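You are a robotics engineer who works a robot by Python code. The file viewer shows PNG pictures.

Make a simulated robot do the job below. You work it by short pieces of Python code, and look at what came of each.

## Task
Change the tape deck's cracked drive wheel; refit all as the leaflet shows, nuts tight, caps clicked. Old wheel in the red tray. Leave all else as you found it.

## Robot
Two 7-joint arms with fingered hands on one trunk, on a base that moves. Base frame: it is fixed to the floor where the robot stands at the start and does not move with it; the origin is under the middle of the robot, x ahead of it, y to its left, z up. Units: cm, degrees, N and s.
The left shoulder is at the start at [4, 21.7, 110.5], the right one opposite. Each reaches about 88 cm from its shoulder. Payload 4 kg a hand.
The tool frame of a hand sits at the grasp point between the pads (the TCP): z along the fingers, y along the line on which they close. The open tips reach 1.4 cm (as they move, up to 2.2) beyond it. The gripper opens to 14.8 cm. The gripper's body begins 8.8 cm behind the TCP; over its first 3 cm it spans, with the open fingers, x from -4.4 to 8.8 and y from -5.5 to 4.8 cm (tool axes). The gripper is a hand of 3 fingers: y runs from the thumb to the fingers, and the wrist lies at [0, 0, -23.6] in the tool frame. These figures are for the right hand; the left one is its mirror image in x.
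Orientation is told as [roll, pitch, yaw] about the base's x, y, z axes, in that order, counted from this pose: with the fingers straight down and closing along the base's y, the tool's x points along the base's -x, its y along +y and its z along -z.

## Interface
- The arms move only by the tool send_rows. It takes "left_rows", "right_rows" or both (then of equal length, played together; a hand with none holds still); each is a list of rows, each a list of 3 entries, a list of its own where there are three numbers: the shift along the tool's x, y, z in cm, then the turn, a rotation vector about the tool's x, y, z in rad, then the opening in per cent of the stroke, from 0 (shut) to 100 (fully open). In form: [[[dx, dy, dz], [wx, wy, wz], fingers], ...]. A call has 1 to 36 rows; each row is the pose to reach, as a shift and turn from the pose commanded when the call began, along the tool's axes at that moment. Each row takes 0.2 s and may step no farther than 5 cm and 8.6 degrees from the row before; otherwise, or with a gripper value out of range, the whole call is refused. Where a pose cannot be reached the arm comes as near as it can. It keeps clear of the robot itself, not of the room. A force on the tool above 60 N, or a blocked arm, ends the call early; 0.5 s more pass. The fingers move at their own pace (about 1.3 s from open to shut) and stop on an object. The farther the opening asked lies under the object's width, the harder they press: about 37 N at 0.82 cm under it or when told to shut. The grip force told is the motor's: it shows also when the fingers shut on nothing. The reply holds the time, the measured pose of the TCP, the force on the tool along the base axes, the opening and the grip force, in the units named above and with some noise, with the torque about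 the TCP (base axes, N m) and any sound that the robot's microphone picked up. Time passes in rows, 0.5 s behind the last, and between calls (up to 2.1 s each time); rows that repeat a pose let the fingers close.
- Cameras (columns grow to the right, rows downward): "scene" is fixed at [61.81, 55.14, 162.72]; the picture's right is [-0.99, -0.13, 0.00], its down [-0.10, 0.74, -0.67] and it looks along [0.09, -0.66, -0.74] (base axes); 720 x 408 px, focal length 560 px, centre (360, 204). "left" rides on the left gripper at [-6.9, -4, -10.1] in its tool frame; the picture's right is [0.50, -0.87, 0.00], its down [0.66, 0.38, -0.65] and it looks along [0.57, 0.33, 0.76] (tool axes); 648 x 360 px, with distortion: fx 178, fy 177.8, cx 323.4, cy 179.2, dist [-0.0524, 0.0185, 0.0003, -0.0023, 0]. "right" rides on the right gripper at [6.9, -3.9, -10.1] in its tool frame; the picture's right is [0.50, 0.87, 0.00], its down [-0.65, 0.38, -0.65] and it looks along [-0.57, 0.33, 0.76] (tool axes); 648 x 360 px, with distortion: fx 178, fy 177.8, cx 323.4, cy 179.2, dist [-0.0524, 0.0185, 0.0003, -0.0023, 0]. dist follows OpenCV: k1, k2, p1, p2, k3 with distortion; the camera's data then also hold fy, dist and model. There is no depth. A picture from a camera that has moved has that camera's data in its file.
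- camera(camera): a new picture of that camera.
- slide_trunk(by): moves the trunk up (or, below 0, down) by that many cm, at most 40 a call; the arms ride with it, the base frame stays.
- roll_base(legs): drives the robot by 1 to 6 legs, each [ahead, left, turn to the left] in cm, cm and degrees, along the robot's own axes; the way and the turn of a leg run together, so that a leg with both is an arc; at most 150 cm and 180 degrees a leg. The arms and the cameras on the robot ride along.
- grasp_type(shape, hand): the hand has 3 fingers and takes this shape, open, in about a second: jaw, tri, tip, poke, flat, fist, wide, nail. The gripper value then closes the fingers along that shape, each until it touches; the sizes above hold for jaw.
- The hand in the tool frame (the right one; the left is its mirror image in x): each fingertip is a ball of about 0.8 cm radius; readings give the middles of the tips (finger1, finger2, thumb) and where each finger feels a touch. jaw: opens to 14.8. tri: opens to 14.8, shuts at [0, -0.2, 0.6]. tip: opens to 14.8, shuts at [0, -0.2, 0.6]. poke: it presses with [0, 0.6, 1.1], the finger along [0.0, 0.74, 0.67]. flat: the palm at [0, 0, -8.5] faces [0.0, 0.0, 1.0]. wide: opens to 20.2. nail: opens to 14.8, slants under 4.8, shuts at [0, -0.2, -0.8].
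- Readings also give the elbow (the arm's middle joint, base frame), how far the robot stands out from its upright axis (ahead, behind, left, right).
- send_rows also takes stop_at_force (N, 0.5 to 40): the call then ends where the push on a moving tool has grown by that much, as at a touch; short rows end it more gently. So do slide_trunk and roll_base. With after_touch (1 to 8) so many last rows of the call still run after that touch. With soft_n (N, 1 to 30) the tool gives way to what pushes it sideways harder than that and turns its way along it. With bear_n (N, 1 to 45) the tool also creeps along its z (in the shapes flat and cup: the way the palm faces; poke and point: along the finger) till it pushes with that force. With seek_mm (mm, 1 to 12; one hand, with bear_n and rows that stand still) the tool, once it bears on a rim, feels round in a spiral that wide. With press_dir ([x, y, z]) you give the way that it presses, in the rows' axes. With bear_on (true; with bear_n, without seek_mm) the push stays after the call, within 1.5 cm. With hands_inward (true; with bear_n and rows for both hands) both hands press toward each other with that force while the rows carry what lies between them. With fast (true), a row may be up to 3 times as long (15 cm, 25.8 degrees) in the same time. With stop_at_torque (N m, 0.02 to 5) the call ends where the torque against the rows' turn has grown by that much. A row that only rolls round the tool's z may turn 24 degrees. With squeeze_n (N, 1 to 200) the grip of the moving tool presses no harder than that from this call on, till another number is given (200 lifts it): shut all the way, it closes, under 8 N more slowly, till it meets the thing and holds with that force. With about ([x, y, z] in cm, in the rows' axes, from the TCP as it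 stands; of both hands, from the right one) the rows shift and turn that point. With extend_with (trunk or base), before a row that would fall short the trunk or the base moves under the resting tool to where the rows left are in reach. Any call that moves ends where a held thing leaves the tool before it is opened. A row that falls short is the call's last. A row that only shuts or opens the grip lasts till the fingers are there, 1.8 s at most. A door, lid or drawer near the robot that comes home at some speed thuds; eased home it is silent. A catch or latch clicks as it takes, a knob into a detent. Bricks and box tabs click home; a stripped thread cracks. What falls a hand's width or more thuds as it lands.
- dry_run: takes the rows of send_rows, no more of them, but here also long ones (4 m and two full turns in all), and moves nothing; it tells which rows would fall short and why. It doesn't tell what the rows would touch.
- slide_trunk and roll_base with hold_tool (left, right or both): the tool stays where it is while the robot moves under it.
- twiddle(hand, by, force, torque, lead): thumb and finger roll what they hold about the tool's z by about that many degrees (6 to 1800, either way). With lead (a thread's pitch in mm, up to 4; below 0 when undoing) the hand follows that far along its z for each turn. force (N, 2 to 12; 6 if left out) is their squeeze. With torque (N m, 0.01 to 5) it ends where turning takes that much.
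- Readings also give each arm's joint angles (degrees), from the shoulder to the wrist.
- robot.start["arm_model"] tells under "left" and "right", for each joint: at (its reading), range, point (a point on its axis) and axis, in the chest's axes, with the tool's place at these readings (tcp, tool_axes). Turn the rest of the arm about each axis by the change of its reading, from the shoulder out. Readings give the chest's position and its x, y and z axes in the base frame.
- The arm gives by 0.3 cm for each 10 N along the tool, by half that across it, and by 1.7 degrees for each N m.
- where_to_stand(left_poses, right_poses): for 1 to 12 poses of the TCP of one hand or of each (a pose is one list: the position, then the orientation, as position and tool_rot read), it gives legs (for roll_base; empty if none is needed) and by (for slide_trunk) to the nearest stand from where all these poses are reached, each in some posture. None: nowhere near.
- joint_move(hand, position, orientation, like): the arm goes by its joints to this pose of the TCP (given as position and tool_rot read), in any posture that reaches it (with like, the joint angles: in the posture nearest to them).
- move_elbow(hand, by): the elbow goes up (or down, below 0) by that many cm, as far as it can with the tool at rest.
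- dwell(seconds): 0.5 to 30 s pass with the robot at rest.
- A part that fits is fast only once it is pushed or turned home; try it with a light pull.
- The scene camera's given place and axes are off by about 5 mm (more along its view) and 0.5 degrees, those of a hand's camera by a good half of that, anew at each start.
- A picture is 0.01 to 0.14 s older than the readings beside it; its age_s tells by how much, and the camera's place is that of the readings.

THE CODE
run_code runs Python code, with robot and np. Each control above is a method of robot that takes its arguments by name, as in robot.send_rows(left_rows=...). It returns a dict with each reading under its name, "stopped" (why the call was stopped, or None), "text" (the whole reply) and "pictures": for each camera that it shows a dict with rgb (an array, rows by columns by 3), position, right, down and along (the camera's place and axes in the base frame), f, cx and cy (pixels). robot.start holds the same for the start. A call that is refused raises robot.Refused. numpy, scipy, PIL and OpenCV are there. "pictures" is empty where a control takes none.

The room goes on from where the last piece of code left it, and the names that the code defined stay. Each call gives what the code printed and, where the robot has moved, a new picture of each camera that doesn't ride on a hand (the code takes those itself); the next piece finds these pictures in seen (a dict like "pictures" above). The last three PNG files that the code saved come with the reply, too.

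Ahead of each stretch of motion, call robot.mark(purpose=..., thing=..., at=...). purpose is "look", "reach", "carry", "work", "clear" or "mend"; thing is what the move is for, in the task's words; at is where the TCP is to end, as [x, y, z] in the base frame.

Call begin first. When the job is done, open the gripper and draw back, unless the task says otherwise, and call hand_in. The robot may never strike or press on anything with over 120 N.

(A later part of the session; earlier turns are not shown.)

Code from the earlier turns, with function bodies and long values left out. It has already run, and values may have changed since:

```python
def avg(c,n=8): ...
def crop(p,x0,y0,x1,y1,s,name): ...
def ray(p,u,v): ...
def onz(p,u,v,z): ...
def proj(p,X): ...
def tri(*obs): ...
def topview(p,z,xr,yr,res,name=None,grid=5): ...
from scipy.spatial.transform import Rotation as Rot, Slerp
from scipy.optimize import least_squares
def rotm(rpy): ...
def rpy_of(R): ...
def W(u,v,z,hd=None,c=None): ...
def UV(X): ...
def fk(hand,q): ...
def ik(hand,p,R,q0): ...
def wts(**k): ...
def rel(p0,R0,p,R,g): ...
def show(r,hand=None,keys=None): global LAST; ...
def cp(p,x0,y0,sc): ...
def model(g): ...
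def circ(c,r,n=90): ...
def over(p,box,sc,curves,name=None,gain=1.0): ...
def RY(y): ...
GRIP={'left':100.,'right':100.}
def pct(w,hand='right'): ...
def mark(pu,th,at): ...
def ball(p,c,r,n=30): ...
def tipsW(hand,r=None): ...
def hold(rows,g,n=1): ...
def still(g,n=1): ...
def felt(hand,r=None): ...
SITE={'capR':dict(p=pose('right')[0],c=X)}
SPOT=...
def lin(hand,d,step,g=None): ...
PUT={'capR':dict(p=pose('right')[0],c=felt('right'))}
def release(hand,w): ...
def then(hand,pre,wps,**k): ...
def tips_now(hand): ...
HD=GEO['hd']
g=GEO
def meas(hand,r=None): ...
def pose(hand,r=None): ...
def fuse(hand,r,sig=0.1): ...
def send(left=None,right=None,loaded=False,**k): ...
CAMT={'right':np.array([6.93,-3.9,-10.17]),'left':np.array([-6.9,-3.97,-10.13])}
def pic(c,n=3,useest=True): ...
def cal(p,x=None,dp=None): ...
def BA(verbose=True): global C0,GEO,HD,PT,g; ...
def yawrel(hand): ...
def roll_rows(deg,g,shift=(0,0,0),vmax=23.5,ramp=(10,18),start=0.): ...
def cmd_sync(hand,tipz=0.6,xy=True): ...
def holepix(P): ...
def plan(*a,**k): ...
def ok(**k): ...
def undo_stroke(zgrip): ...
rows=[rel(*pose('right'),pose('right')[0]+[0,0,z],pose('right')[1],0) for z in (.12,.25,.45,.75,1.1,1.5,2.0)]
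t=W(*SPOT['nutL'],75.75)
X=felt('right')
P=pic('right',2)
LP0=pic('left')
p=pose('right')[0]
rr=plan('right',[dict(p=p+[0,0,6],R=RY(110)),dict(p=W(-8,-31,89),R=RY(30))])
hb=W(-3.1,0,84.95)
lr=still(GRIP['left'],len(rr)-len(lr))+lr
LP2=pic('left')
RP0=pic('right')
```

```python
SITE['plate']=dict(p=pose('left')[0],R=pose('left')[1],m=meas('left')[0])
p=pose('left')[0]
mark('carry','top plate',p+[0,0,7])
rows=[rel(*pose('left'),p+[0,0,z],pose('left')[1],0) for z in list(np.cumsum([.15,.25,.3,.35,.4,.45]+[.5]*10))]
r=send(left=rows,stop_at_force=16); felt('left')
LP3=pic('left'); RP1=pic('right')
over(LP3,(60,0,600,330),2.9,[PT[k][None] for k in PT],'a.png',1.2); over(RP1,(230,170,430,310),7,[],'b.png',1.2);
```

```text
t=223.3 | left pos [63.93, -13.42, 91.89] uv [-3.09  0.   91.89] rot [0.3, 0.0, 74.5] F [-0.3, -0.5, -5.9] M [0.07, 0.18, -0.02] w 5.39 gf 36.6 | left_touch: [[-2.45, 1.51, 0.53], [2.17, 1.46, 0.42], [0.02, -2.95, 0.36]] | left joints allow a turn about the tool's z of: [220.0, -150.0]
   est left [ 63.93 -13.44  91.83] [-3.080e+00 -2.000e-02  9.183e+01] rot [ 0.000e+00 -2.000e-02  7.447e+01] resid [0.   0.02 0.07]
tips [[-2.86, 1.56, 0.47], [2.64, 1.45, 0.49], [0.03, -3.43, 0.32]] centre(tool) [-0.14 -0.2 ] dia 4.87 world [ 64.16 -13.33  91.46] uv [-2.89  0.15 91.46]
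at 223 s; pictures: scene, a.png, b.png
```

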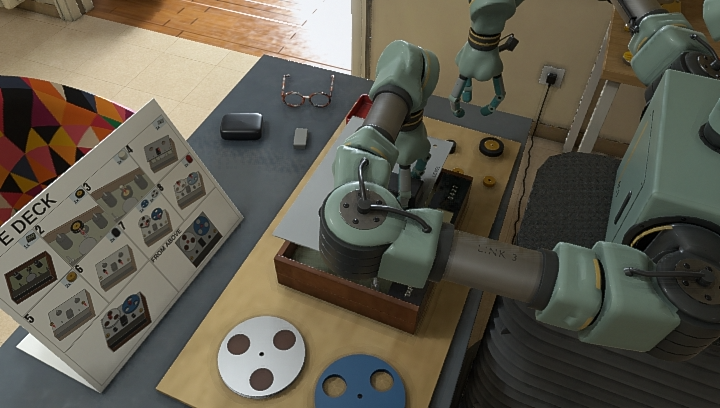

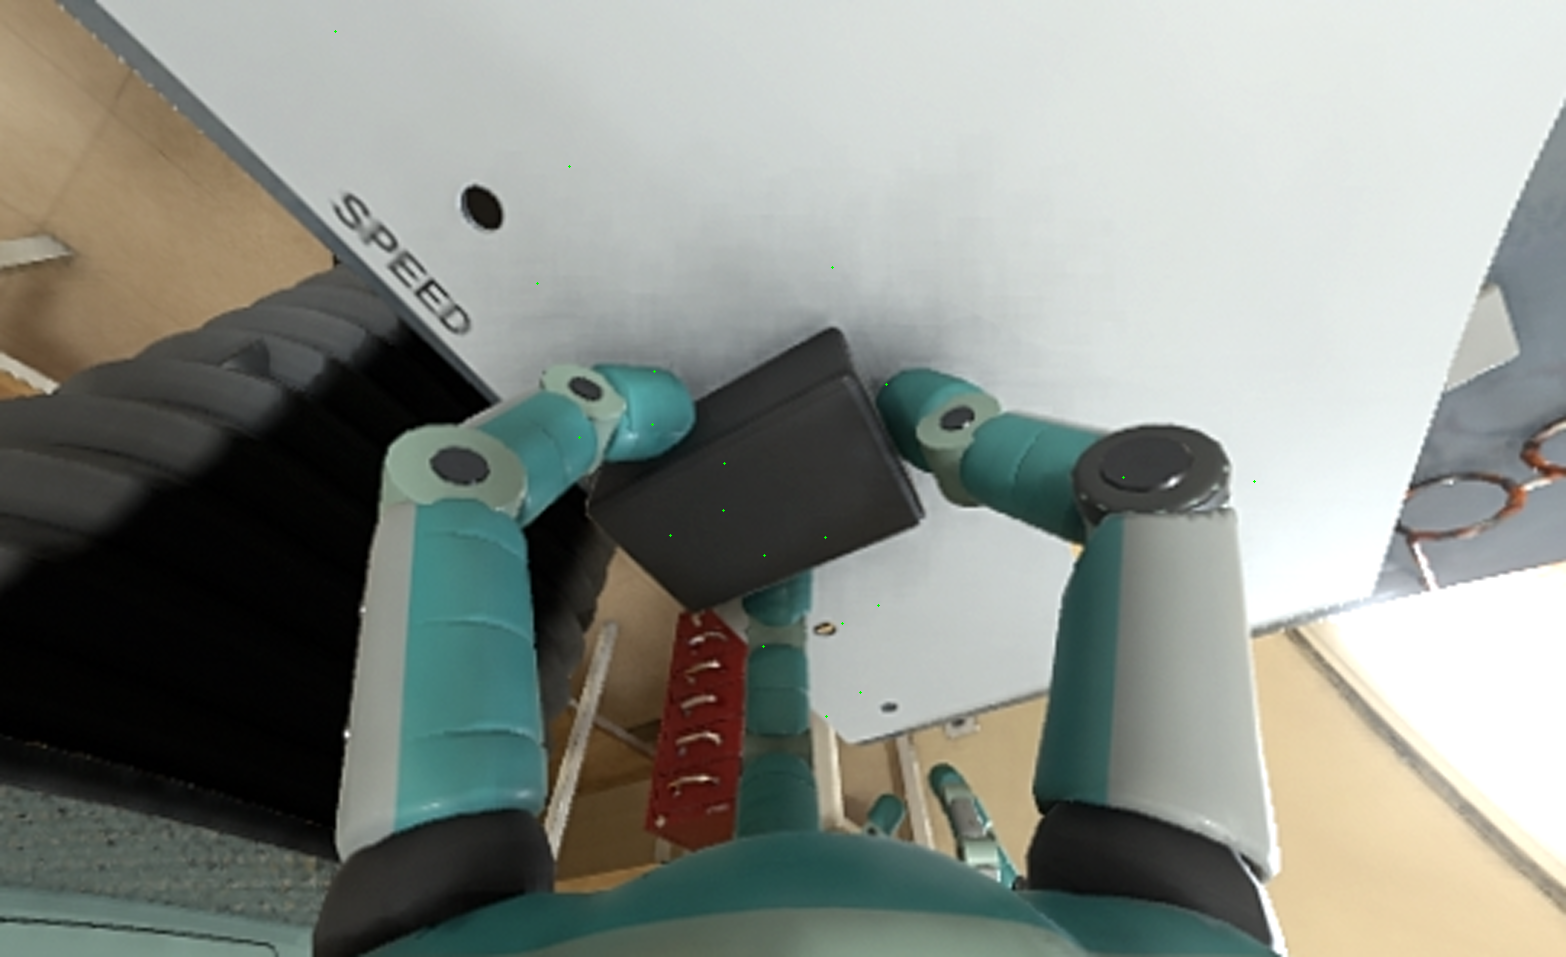

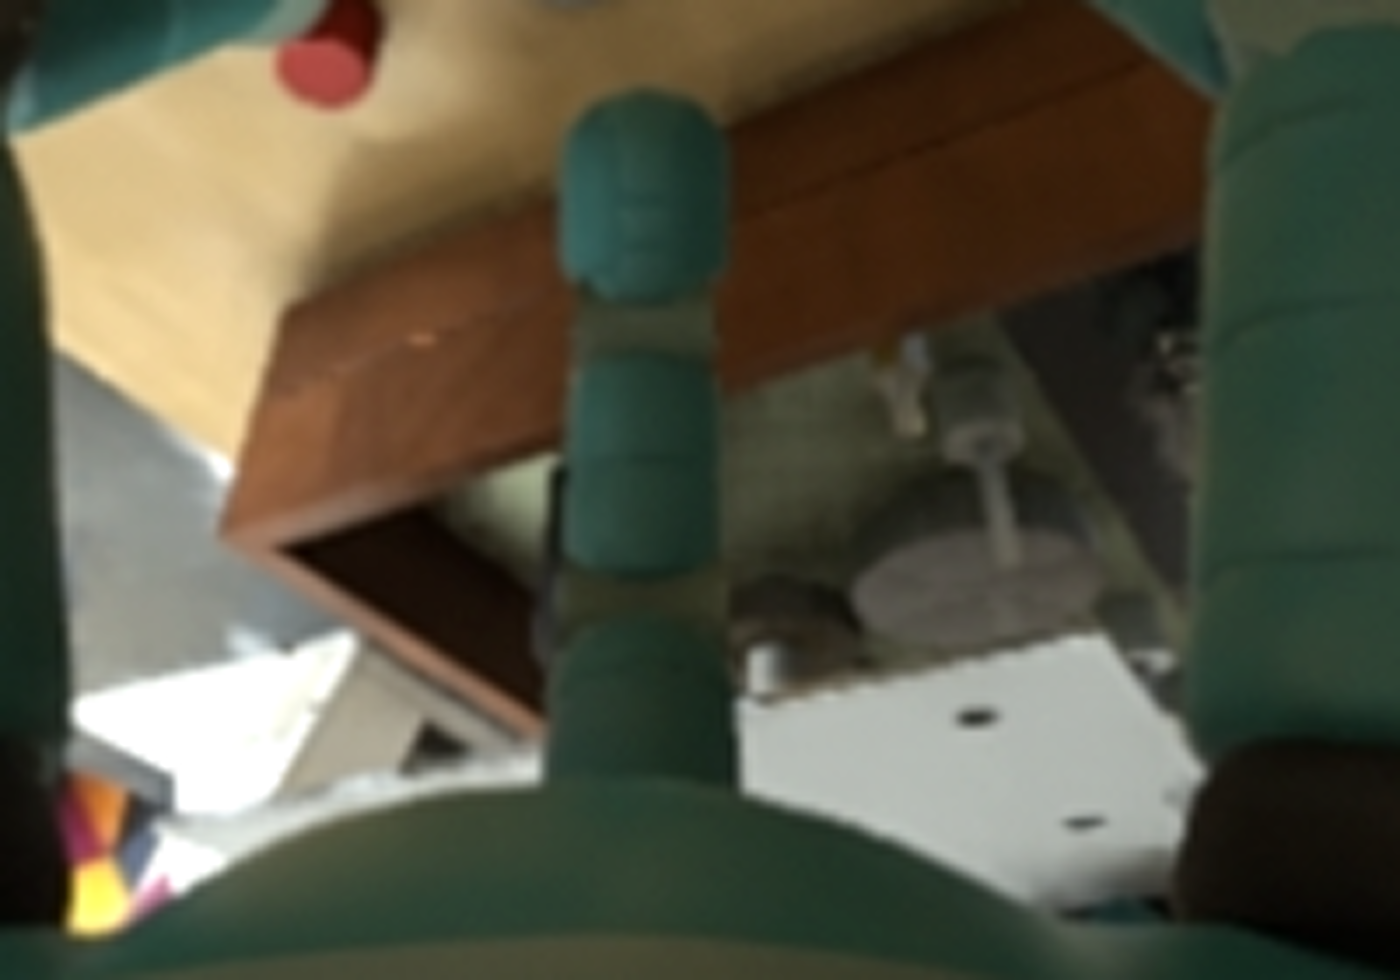

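```python
o,d=ray(cal(RP1),*cp(RP1,230,170,7)(767,682)[1:]); t_=(0-UV(o)[1])/(UV(o+100*d)[1]-UV(o)[1])*100; wc=o+t_*d; print('white cap top if v=0',UV(wc))
p=pose('left')[0]; t=W(-3.1,29.5,92.3)
mark('carry','top plate',t)
lr=plan('left',[dict(p=t)],vmax=3.0,acc=0.6,v0=0.3,vend=0.3)
hv=np.r_[wc[:2],90]
rr=plan('right',[dict(p=W(-3,-20,90.5),R=RY(20),b=8),dict(p=hv,R=RY(0))],vmax=3.5)
rr=still(GRIP['right'],len(lr)-len(rr)+3)+rr
print(len(lr),len(rr)); ok(left=lr+[lr[-1]]*3,right=rr)
r=send(left=lr,right=rr)
LP4=pic('left'); RW0=pic('right',5); S5=pic('scene',4)
over(RW0,(120,0,540,300),3.6,[],'a.png',1.3); over(S5,(300,120,480,300),7,[],'b.png',1.3); over(LP4,(60,0,600,330),2.9,[],'c.png',1.2);
```

```text
white cap top if v=0 [ 5.62 -0.   81.73]
14 17
t=228.0 | left pos [71.9, 15.07, 92.37] uv [-3.04 29.59 92.37] rot [0.2, -0.1, 74.4] F [0.3, -0.6, -5.4] M [0.06, 0.16, 0.0] w 5.26 gf 36.7 | right pos [72.27, -15.91, 90.05] uv [ 5.61 -0.16 90.05] rot [-0.1, -0.3, -15.3] F [0.7, 0.3, -0.7] M [0.0, 0.03, 0.02] w 4.03 gf 0.0 | left_touch: [[-2.46, 1.55, 0.48], [2.18, 1.46, 0.44], [0.02, -2.88, 0.55]] | left joints allow a turn about the tool's z of: [190.0, -190.0] | right joints allow a turn about the tool's z of: [50.0, -300.0]
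   est left [71.82 15.01 92.3 ] [-3.1  29.51 92.3 ] rot [ 0.000e+00 -2.000e-02  7.447e+01] resid [0.08 0.07 0.07]
   est right [ 72.3  -15.8   90.01] [ 5.620e+00 -4.000e-02  9.001e+01] rot [ -0.02  -0.08 -15.48] resid [-0.04 -0.15  0.05]
at 228 s; pictures: scene, a.png, b.png, c.png
```

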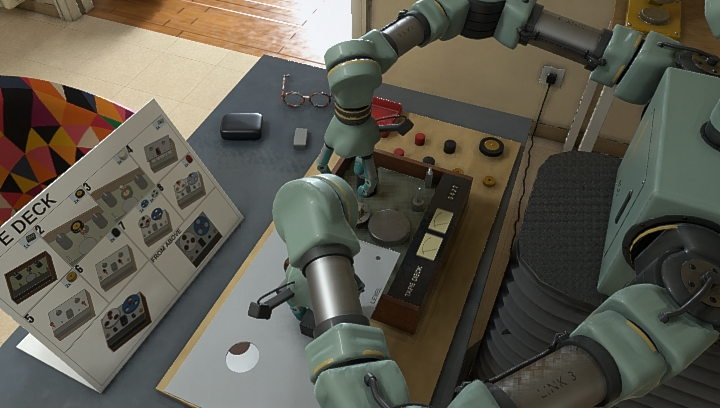

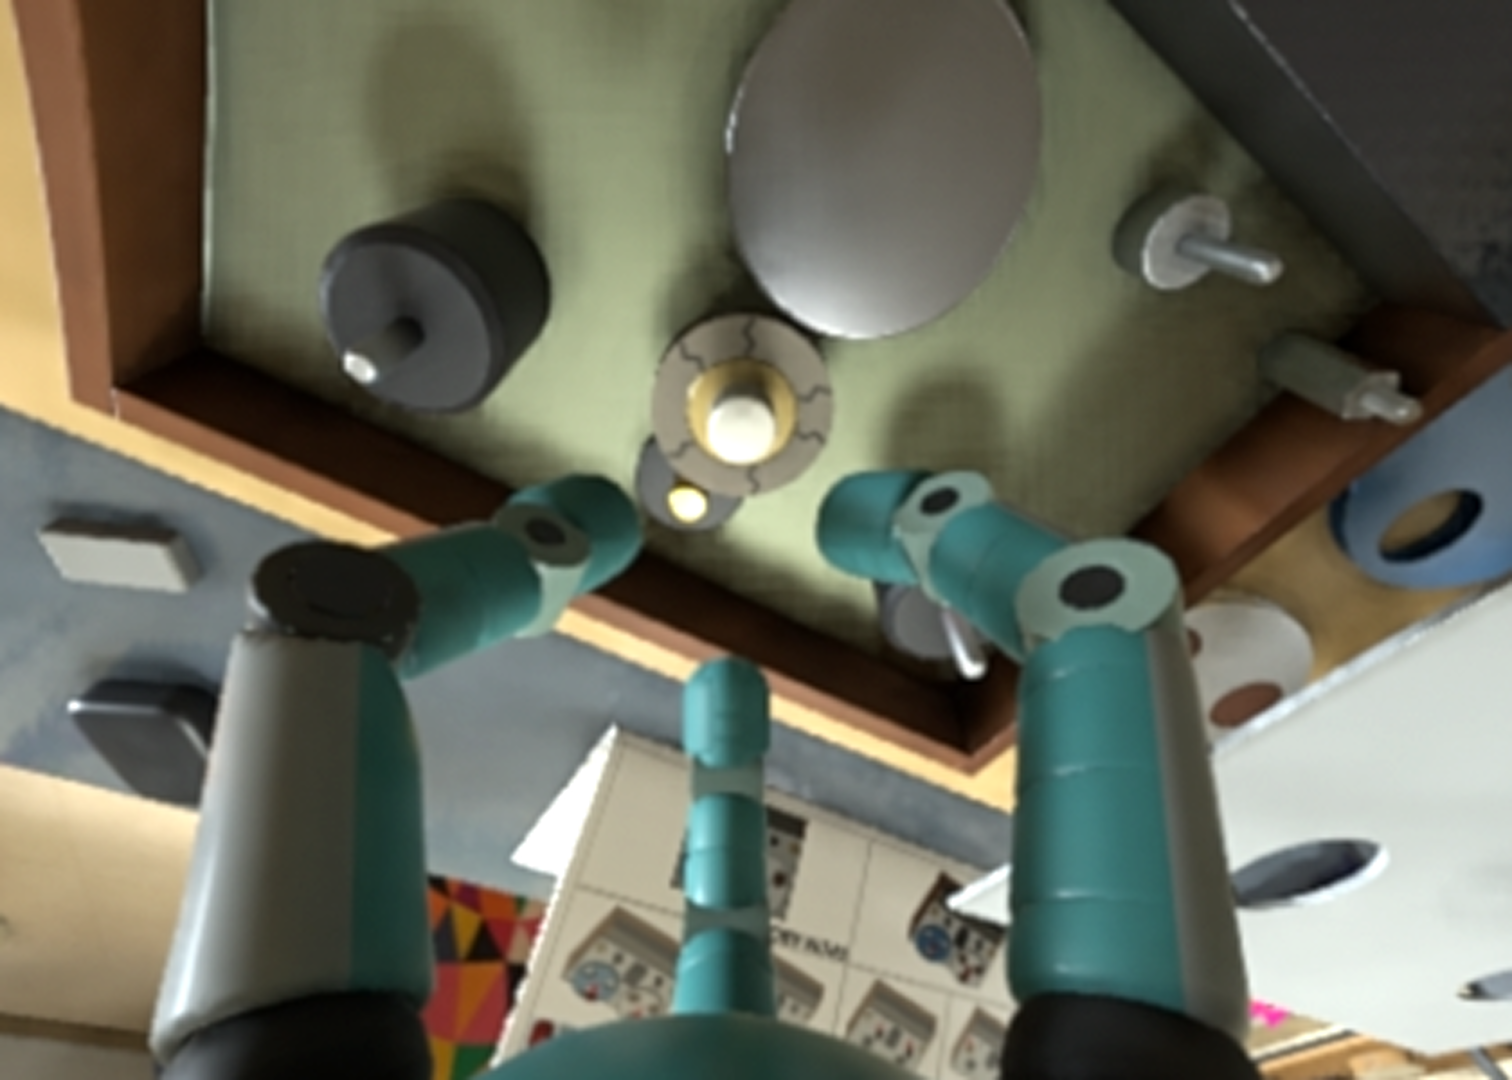

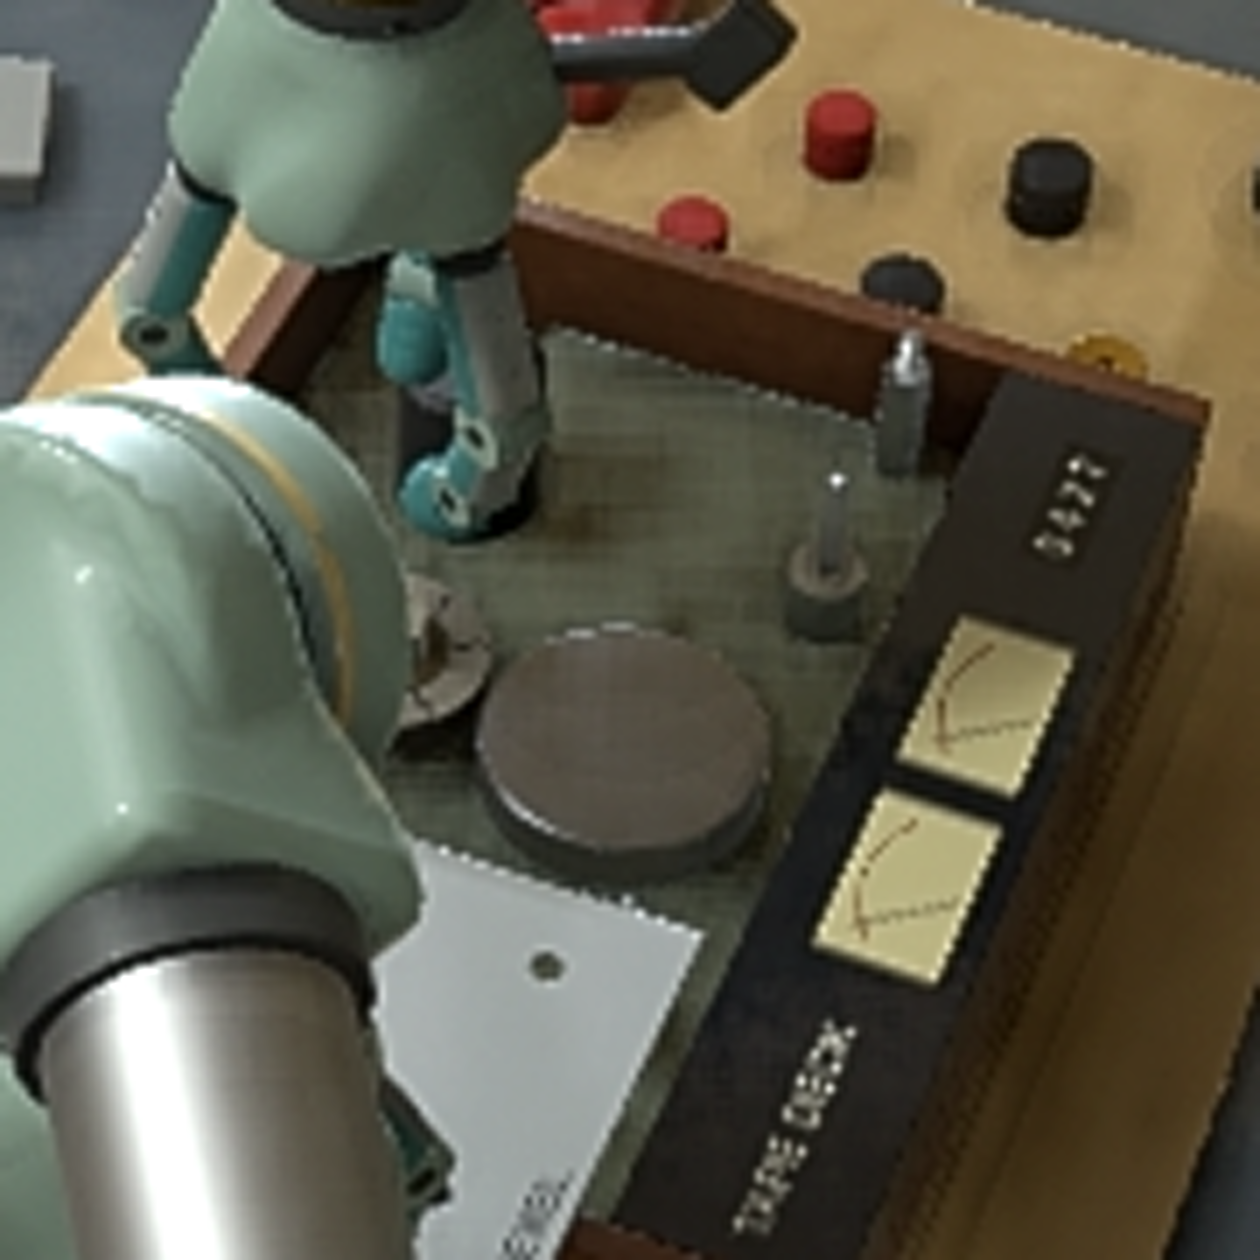

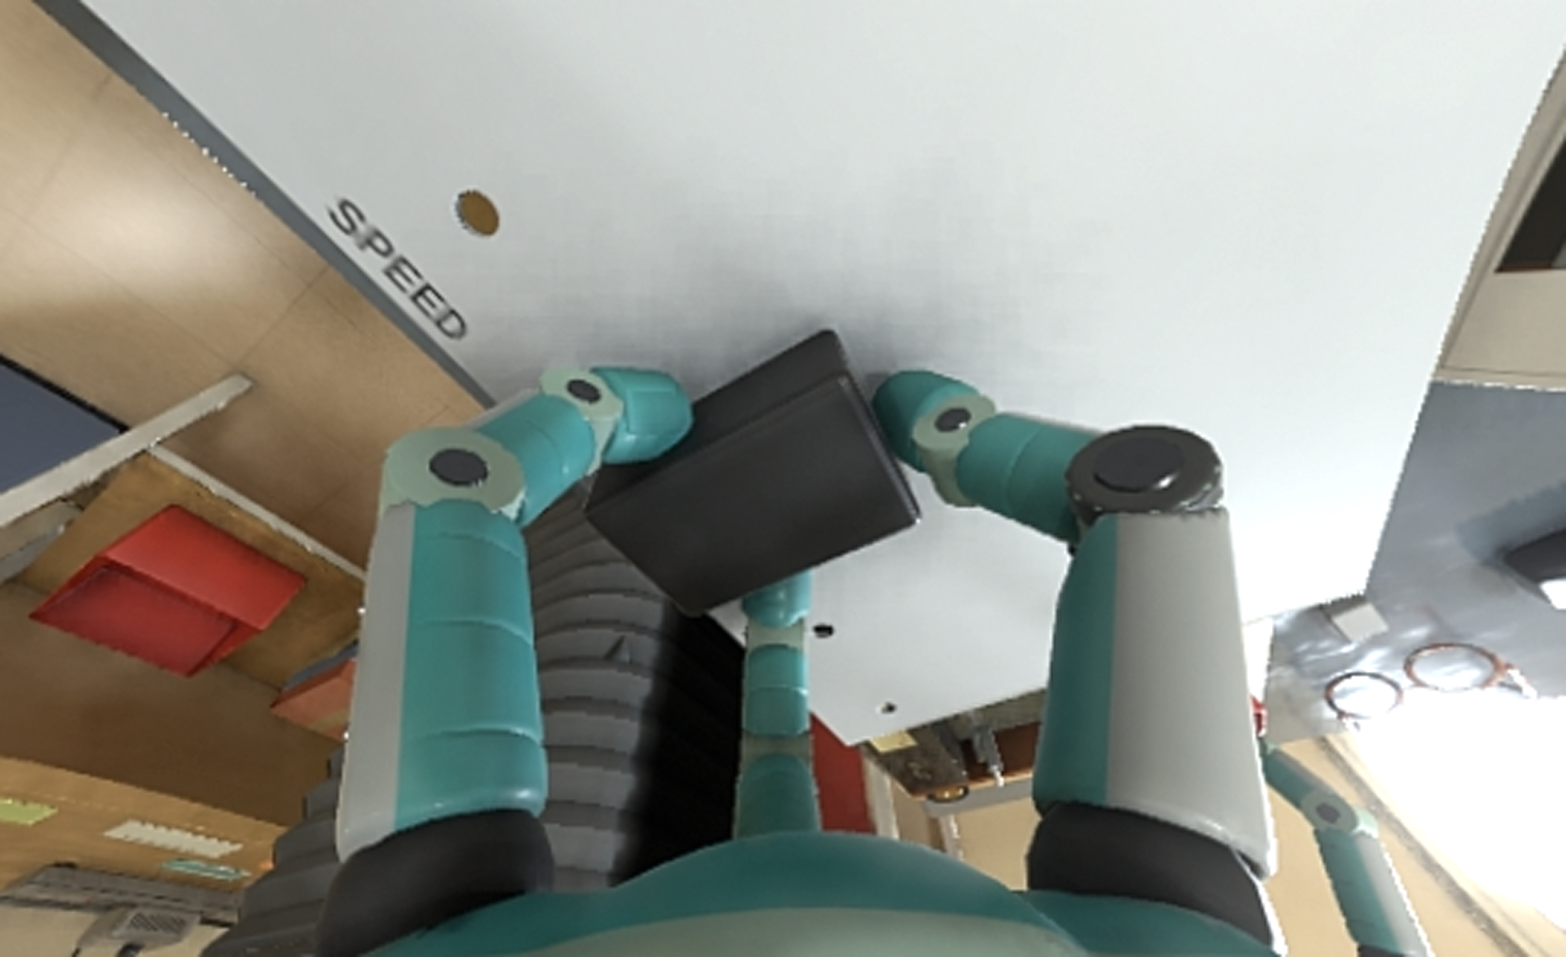

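```python
zt=82.9
PF={'speed':(g['nu'],g['kv'],zt),'level':(g['nu'],-g['kv'],zt),'studR':(g['nu'],-g['nv'],zt),'FR':(g['pf'],-g['hw'],zt),'BR':(g['hl'],-g['hw'],zt),
'bBL':(g['b0'],g['bv'],85.65),'bBR':(g['b0'],-g['bv'],85.65),'bFL':(g['b1'],g['bv'],85.65),'bBLb':(g['b0'],g['bv'],zt)}
PO={'LP2':(LP2,{'speed':(491,200),'level':(832,625),'studR':(896,706),'FR':(850,737),'BR':(1389,594),'bBL':(864,368),'bBR':(935,516),'bFL':(598,497),'bBLb':(849,321)}),
'LP3':(LP3,{'speed':(482,207),'level':(825,629),'studR':(889,708),'FR':(849,743),'BR':(1377,592),'bBL':(850,376),'bBR':(921,521),'bFL':(587,509),'bBLb':(836,326)}),
'LP4':(LP4,{'speed':(478,213),'level':(823,631),'studR':(887,708),'FR':(846,746),'BR':(1364,594),'bBL':(846,377),'bBR':(919,521),'bFL':(586,512),'bBLb':(829,329)})}
def plate_fit(P,ob):
    q=cal(P); tp,R=P['tcp'],P['R']; q['position']=q['position']-P['position']+tp+R@CAMT['left']
    c=np.array([g['nu'],0,zt]); Rd=Rot.from_euler('z',HD,degrees=True).as_matrix()
    X=np.array([PF[k] for k in ob])-c; uv=np.array([cp(P,60,0,2.9)(*ob[k])[1:] for k in ob])
    base=W(*c)+tp-SITE['plate']['p']
    f=lambda x:(proj(q,base+(Rot.from_rotvec(np.radians(x[3:])).apply(X)+x[:3])@Rd.T)-uv).ravel()
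    o=least_squares(f,np.zeros(6)); return o.x,np.sqrt(np.mean(o.fun**2))
for k,(P,ob) in PO.items():
    x,e=plate_fit(P,ob); print(k,x.round(2),round(e,2))
```

```text
LP2 [-0.05  0.07  0.08  0.09  0.25 -0.16] 0.93
LP3 [-0.4   0.06  0.18  0.01  1.12  0.05] 0.5
LP4 [-0.52  0.03  0.18 -0.09  1.86 -0.03] 0.38
at 228 s; pictures: none, as the robot has not moved
```

```python
over(RW0,(280,60,410,160),11,[],'a.png',1.3); over(RP1,(320,220,410,285),14,[],'b.png',2.0); over(S5,(345,190,420,255),16,[],'c.png',1.8);
```

```text
at 228 s; pictures: a.png, b.png, c.png
```

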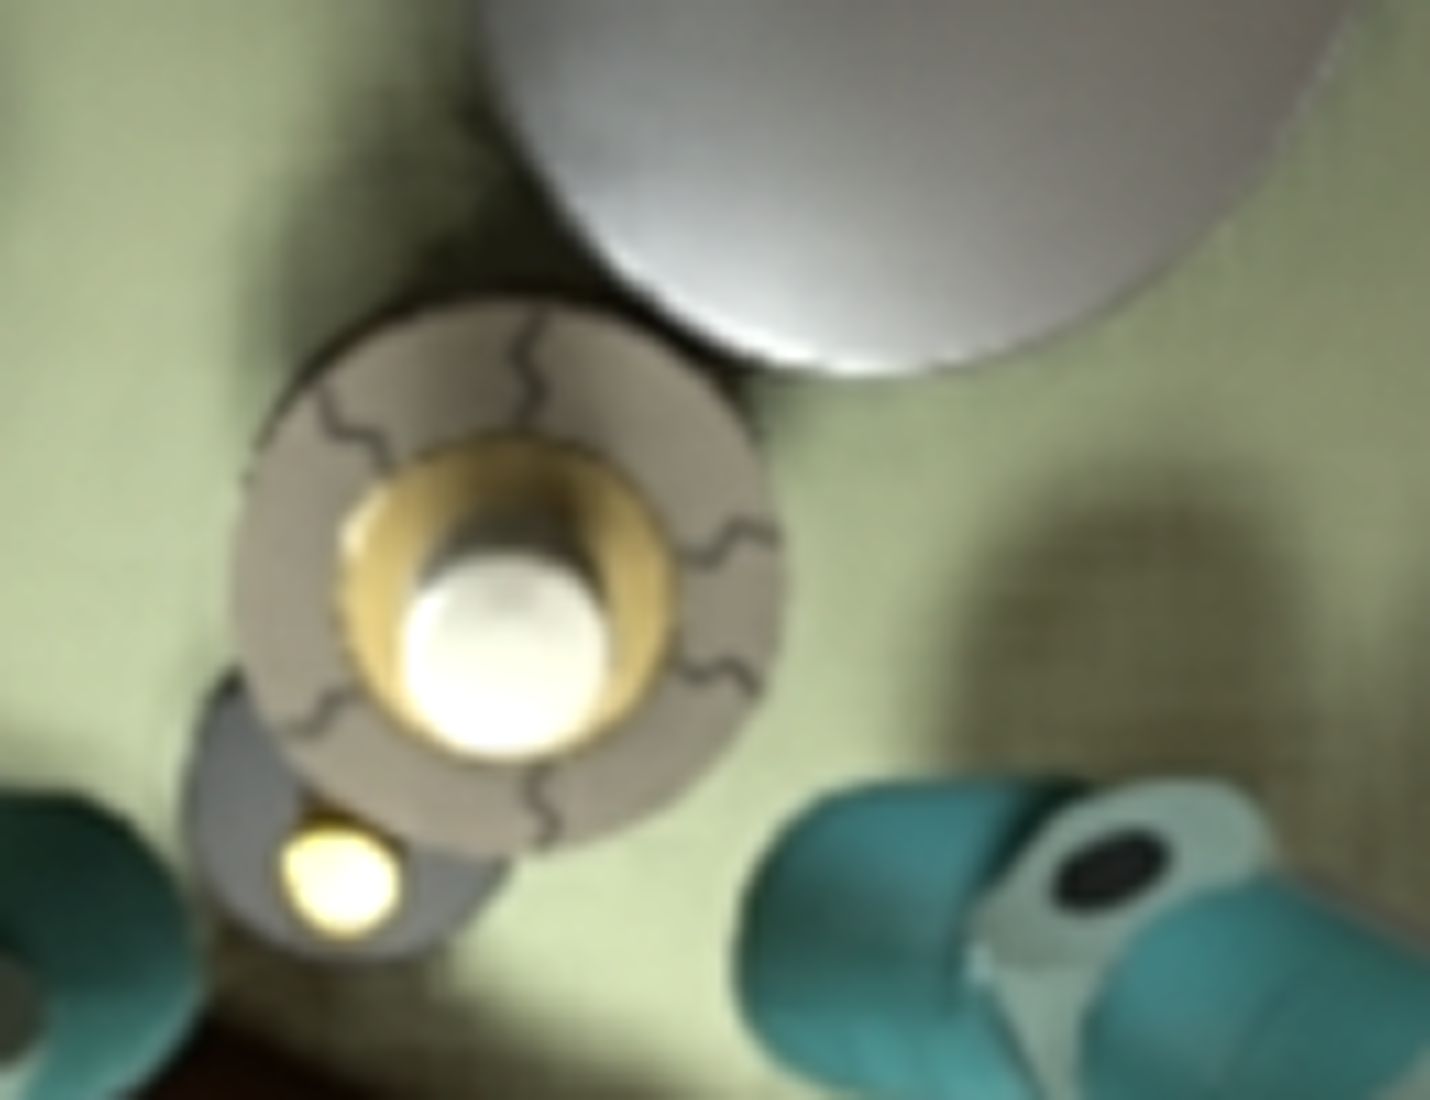

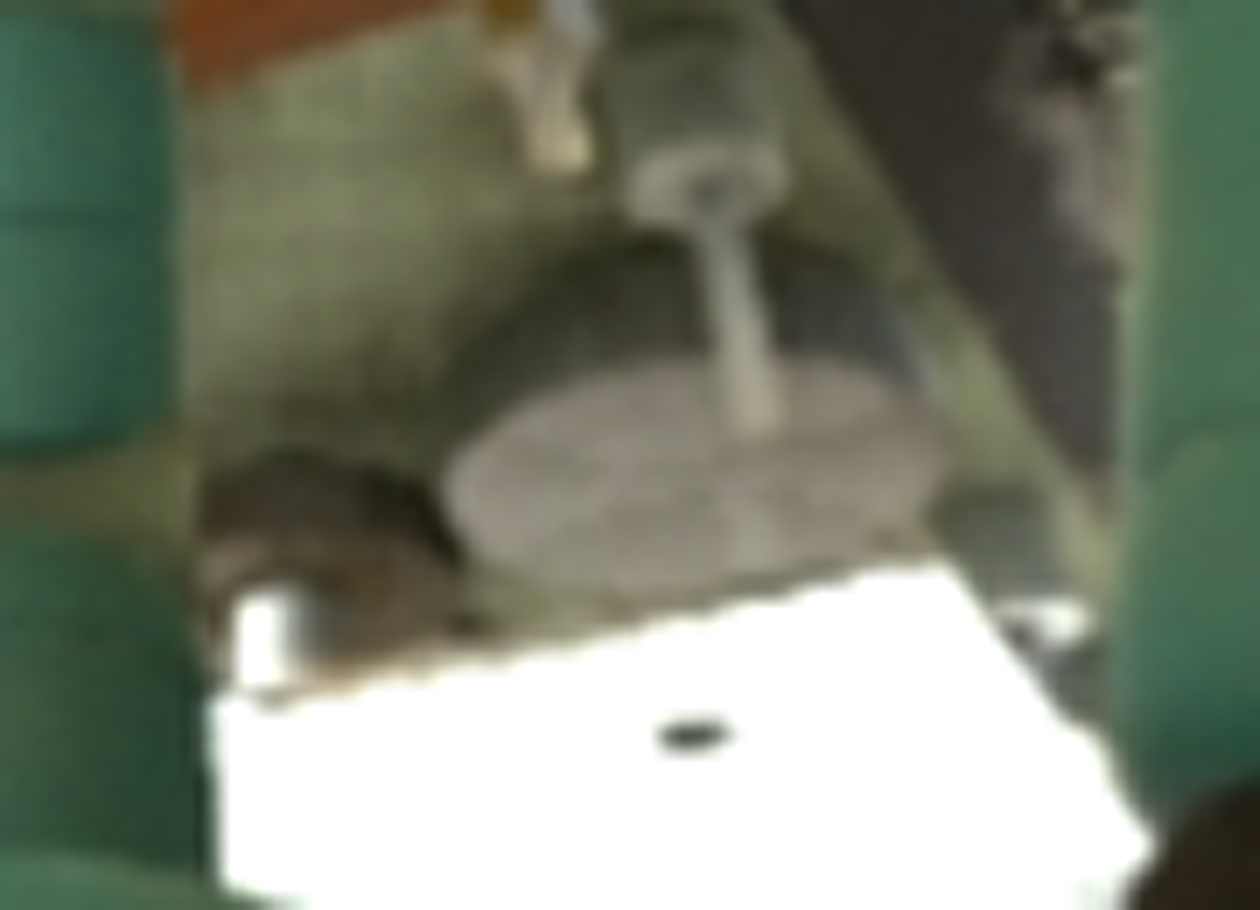

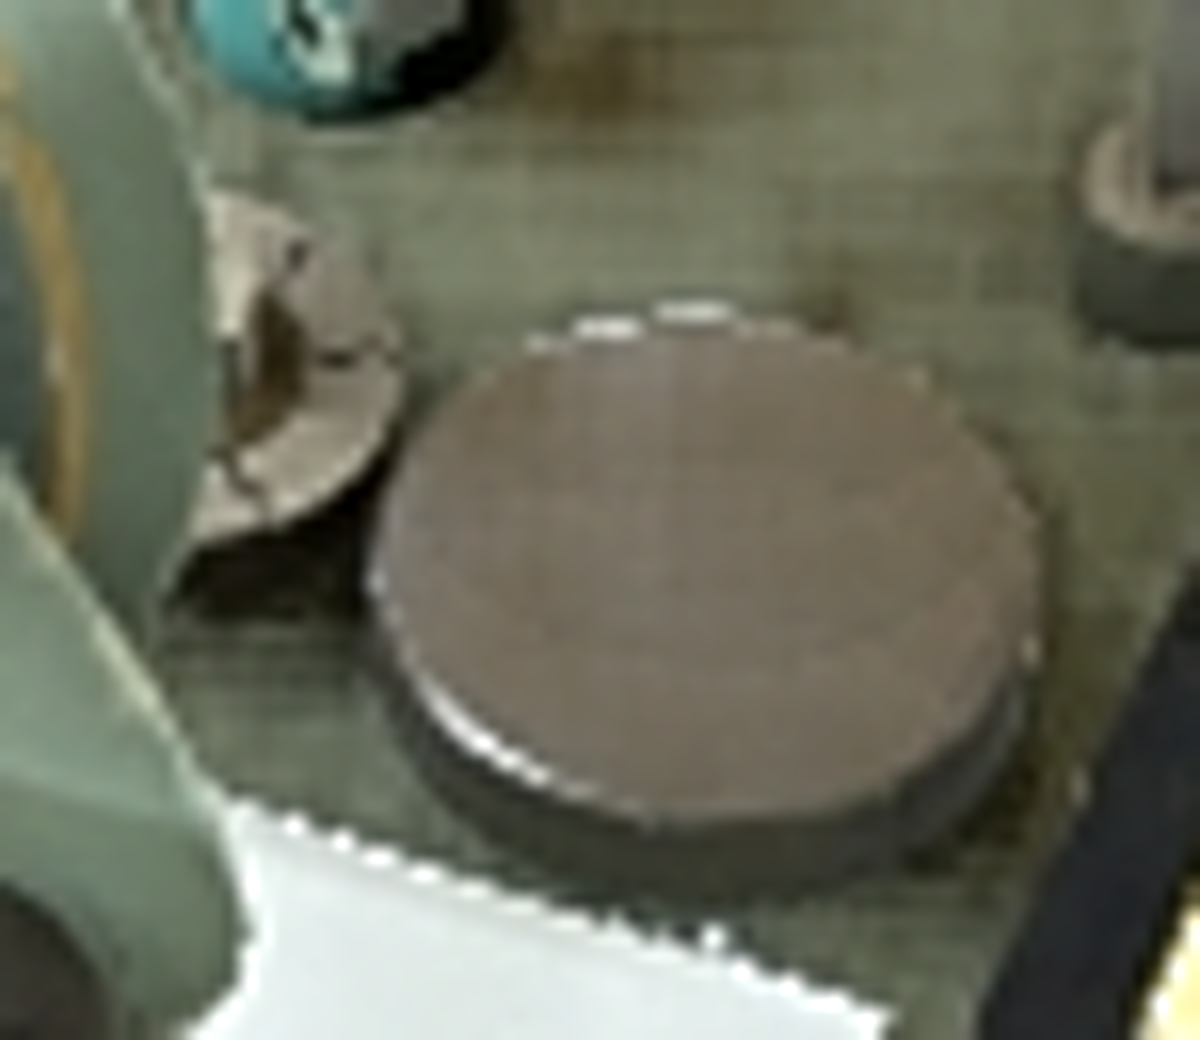

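```python
def fitcirc(obs,x0,fix={}):
    """obs: list of (p,u,v) rim points; x0=(x,y,z,r)"""
    names=['x','y','z','r']; fr=[i for i,n in enumerate(names) if n not in fix]; x0=np.array(x0,float)
    for n,v in fix.items(): x0[names.index(n)]=v
    qs={id(p):cal(p) for p,_,_ in obs}
    def f(y):
        x=x0.copy(); x[fr]=y; res=[]; cc={k:proj(q,circ(x[:3],x[3],720)) for k,q in qs.items()}
        for p,u,v in obs:
            C=cc[id(p)]; i=np.argmin(((C[:-1]-[u,v])**2).sum(1)); t=C[i+1]-C[i]; n=np.array([-t[1],t[0]])/np.linalg.norm(t); res.append(n@(np.array([u,v])-C[i]))
        return np.array(res)
    o=least_squares(f,x0[fr],diff_step=1e-4); x=x0.copy(); x[fr]=o.x
    print('centre',x[:3].round(2),'uv',UV(x[:3]),'r',x[3].round(2),'rms',np.sqrt(np.mean(o.fun**2)).round(2)); return x
wa=cp(RW0,280,60,11); wb=cp(RP1,320,220,14); wc_=cp(S5,345,190,16); w0=cp(RW0,120,0,3.6)
FLY=fitcirc([wa(*q) for q in [(480,30),(530,160),(640,290),(860,378),(1100,315),(1300,105)]]+[w0(*q) for q in [(727,150),(1041,130),(780,5),(1010,5)]]+[wb(*q) for q in [(440,490),(560,385),(780,358),(940,450)]]+[wc_(*q) for q in [(366,570),(700,312),(1043,580),(700,822),(480,750),(940,750),(470,385),(930,385)]],list(W(-2,0,80))+[4])
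WH=fitcirc([wa(*q) for q in [(232,590),(787,590),(520,303),(500,857),(305,390),(712,380),(710,775),(310,780)]]+[wc_(*q) for q in [(402,370),(210,190),(330,255),(350,480),(200,545)]]+[wb(*q) for q in [(300,530),(420,560),(458,600)]],list(W(5.3,0,80))+[2.8])
HUB=fitcirc([wa(*q) for q in [(340,590),(677,590),(510,435),(385,480),(630,480),(620,720),(390,720)]],list(WH[:3])+[1.6],fix={'z':WH[2]+.05})
for z in (81.0,81.4,81.8): print(z,UV(onz(cal(RW0),*wa(505,657)[1:],z)),UV(onz(cal(RW0),*wa(342,880)[1:],z-1)))
fitcirc([wa(*q) for q in [(402,657),(608,657),(505,555),(505,759)]],list(WH[:2])+[81.5,1],fix={'x':WH[0],'y':WH[1]})
fitcirc([wa(*q) for q in [(183,810),(230,680),(340,965),(470,925),(230,920)]],list(W(8.5,-1,78.5))+[2],fix={'z':78.5});
```

```text
centre [ 64.9  -13.78  80.54] uv [-2.060e+00 -8.000e-02  8.054e+01] r 3.96 rms 0.65
centre [ 71.64 -15.6   80.96] uv [ 4.930e+00 -3.000e-02  8.096e+01] r 2.79 rms 0.56
centre [ 71.63 -15.61  81.01] uv [ 4.920e+00 -4.000e-02  8.101e+01] r 1.69 rms 0.18
81.0 [ 5.39  0.2  81.  ] [ 8.97  0.13 80.  ]
81.4 [ 5.25  0.11 81.4 ] [8.76e+00 5.00e-02 8.04e+01]
81.8 [5.11e+00 3.00e-02 8.18e+01] [ 8.56e+00 -3.00e-02  8.08e+01]
centre [ 71.64 -15.6   82.32] uv [ 4.930e+00 -3.000e-02  8.232e+01] r 0.99 rms 0.33
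centre [ 75.47 -16.51  78.5 ] uv [ 8.86  0.11 78.5 ] r 2.11 rms 0.32
at 228 s; pictures: none, as the robot has not moved
```

```python
print(UV(PT['wheel']))
wz=PT['wheel'][:2]
cs=lambda:[circ(np.r_[wz,74.25+1.7],2.8,40),circ(np.r_[wz,74.25],2.8,40),circ(np.r_[wz,74.25+1.8],1.69,30)]
over(RP0,(310,0,390,85),11,cs(),'a.png',1.3); over(S5,(470,128,512,165),24,cs(),'b.png',2.0); over(LP2,(335,245,385,280),20,cs(),'c.png',1.5);
```

```text
[-13.83 -35.36  76.14]
at 228 s; pictures: a.png, b.png, c.png
```

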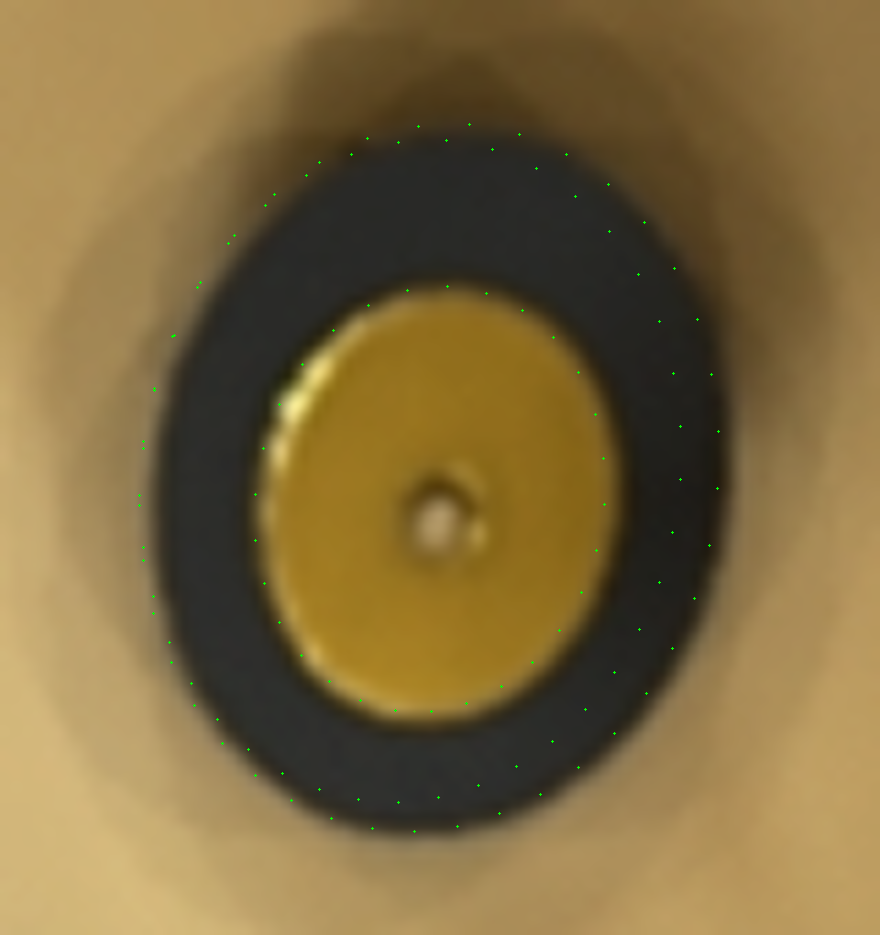

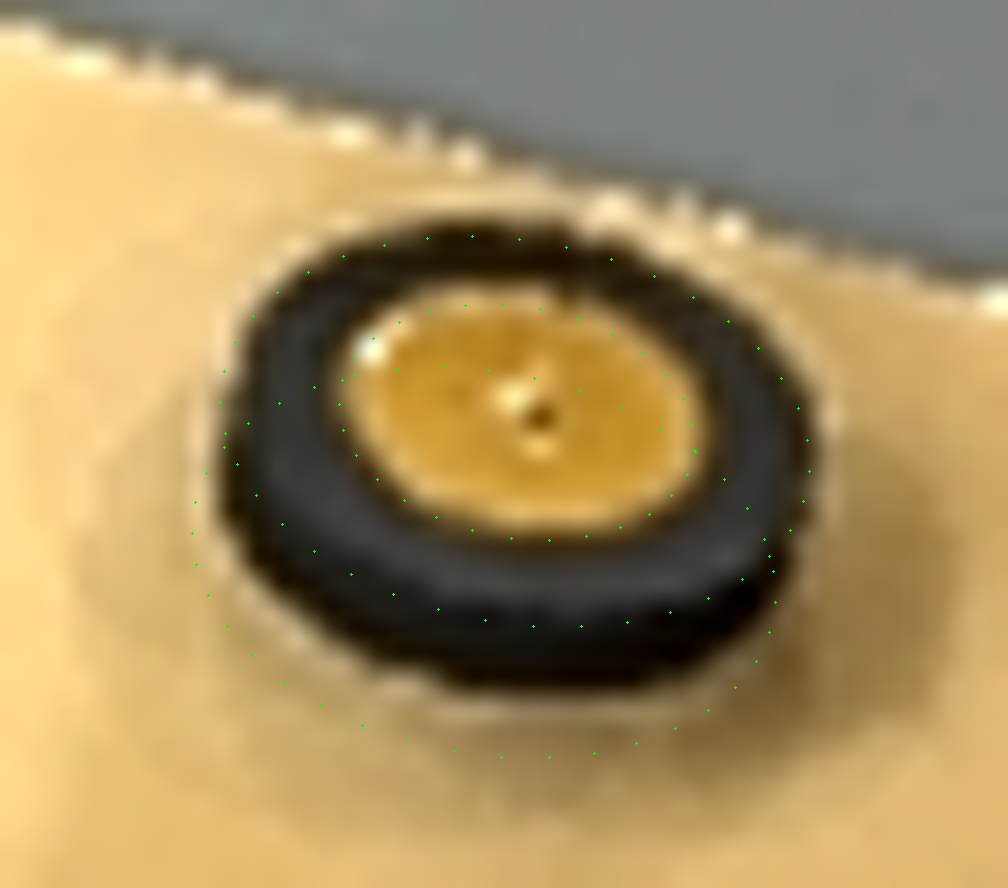

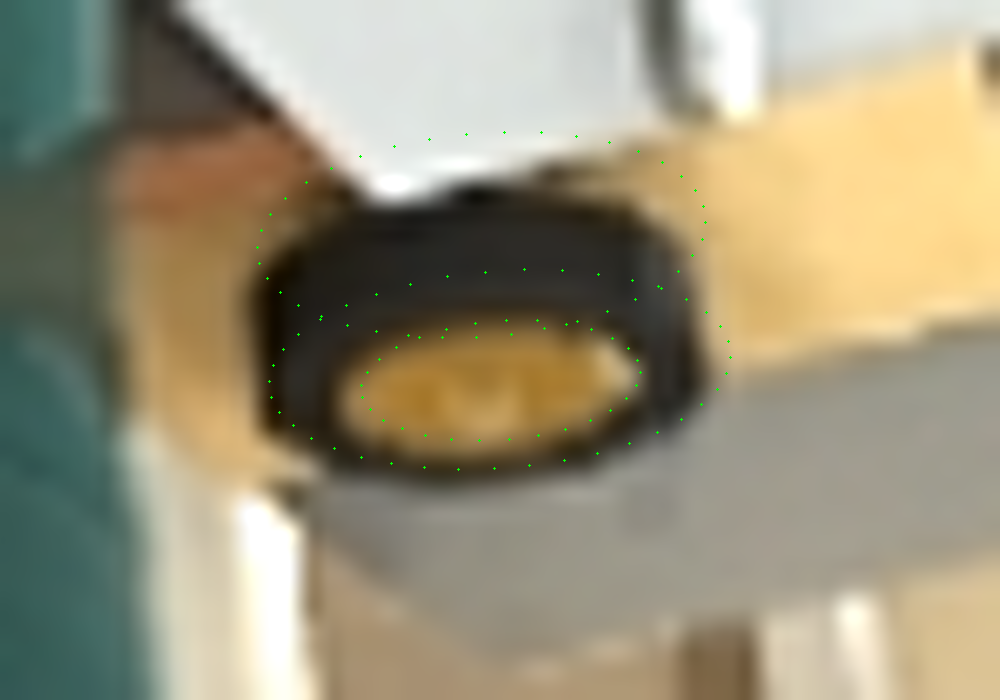

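```python
WC=WH[:2].copy()
mark('reach','white cap',np.r_[WC,82.6])
rows=plan('right',[dict(p=np.r_[WC,87.5],g=pct(3.3),b=0),dict(p=np.r_[WC,84.2],R=RY(0),v=1.5)]); ok(right=rows)
r=send(right=rows)
RW1=pic('right',5); LP5=pic('left')
over(RW1,(255,70,395,200),10,[circ(WH[:3],WH[3],60),circ(np.r_[WC,82.32],1,30),circ(FLY[:3],FLY[3],90)],'a.png',1.3); over(LP5,(60,0,600,330),2.9,[],'b.png',1.2);
```

```text
t=229.6 | right pos [71.79, -15.64, 84.18] uv [ 5.080e+00 -3.000e-02  8.418e+01] rot [-0.2, -0.1, -15.6] F [0.2, -0.3, 0.4] M [0.0, 0.0, -0.01] w 3.3 gf 0.2 | left_touch: [[-2.47, 1.59, 0.52], [2.15, 1.5, 0.5], [0.06, -2.86, 0.51]] | right joints allow a turn about the tool's z of: [60.0, -300.0]
   est right [ 71.68 -15.61  84.2 ] [ 4.96e+00 -3.00e-02  8.42e+01] rot [ -0.05  -0.02 -15.55] resid [ 0.15 -0.04 -0.02]
at 230 s; pictures: scene, a.png, b.png
```

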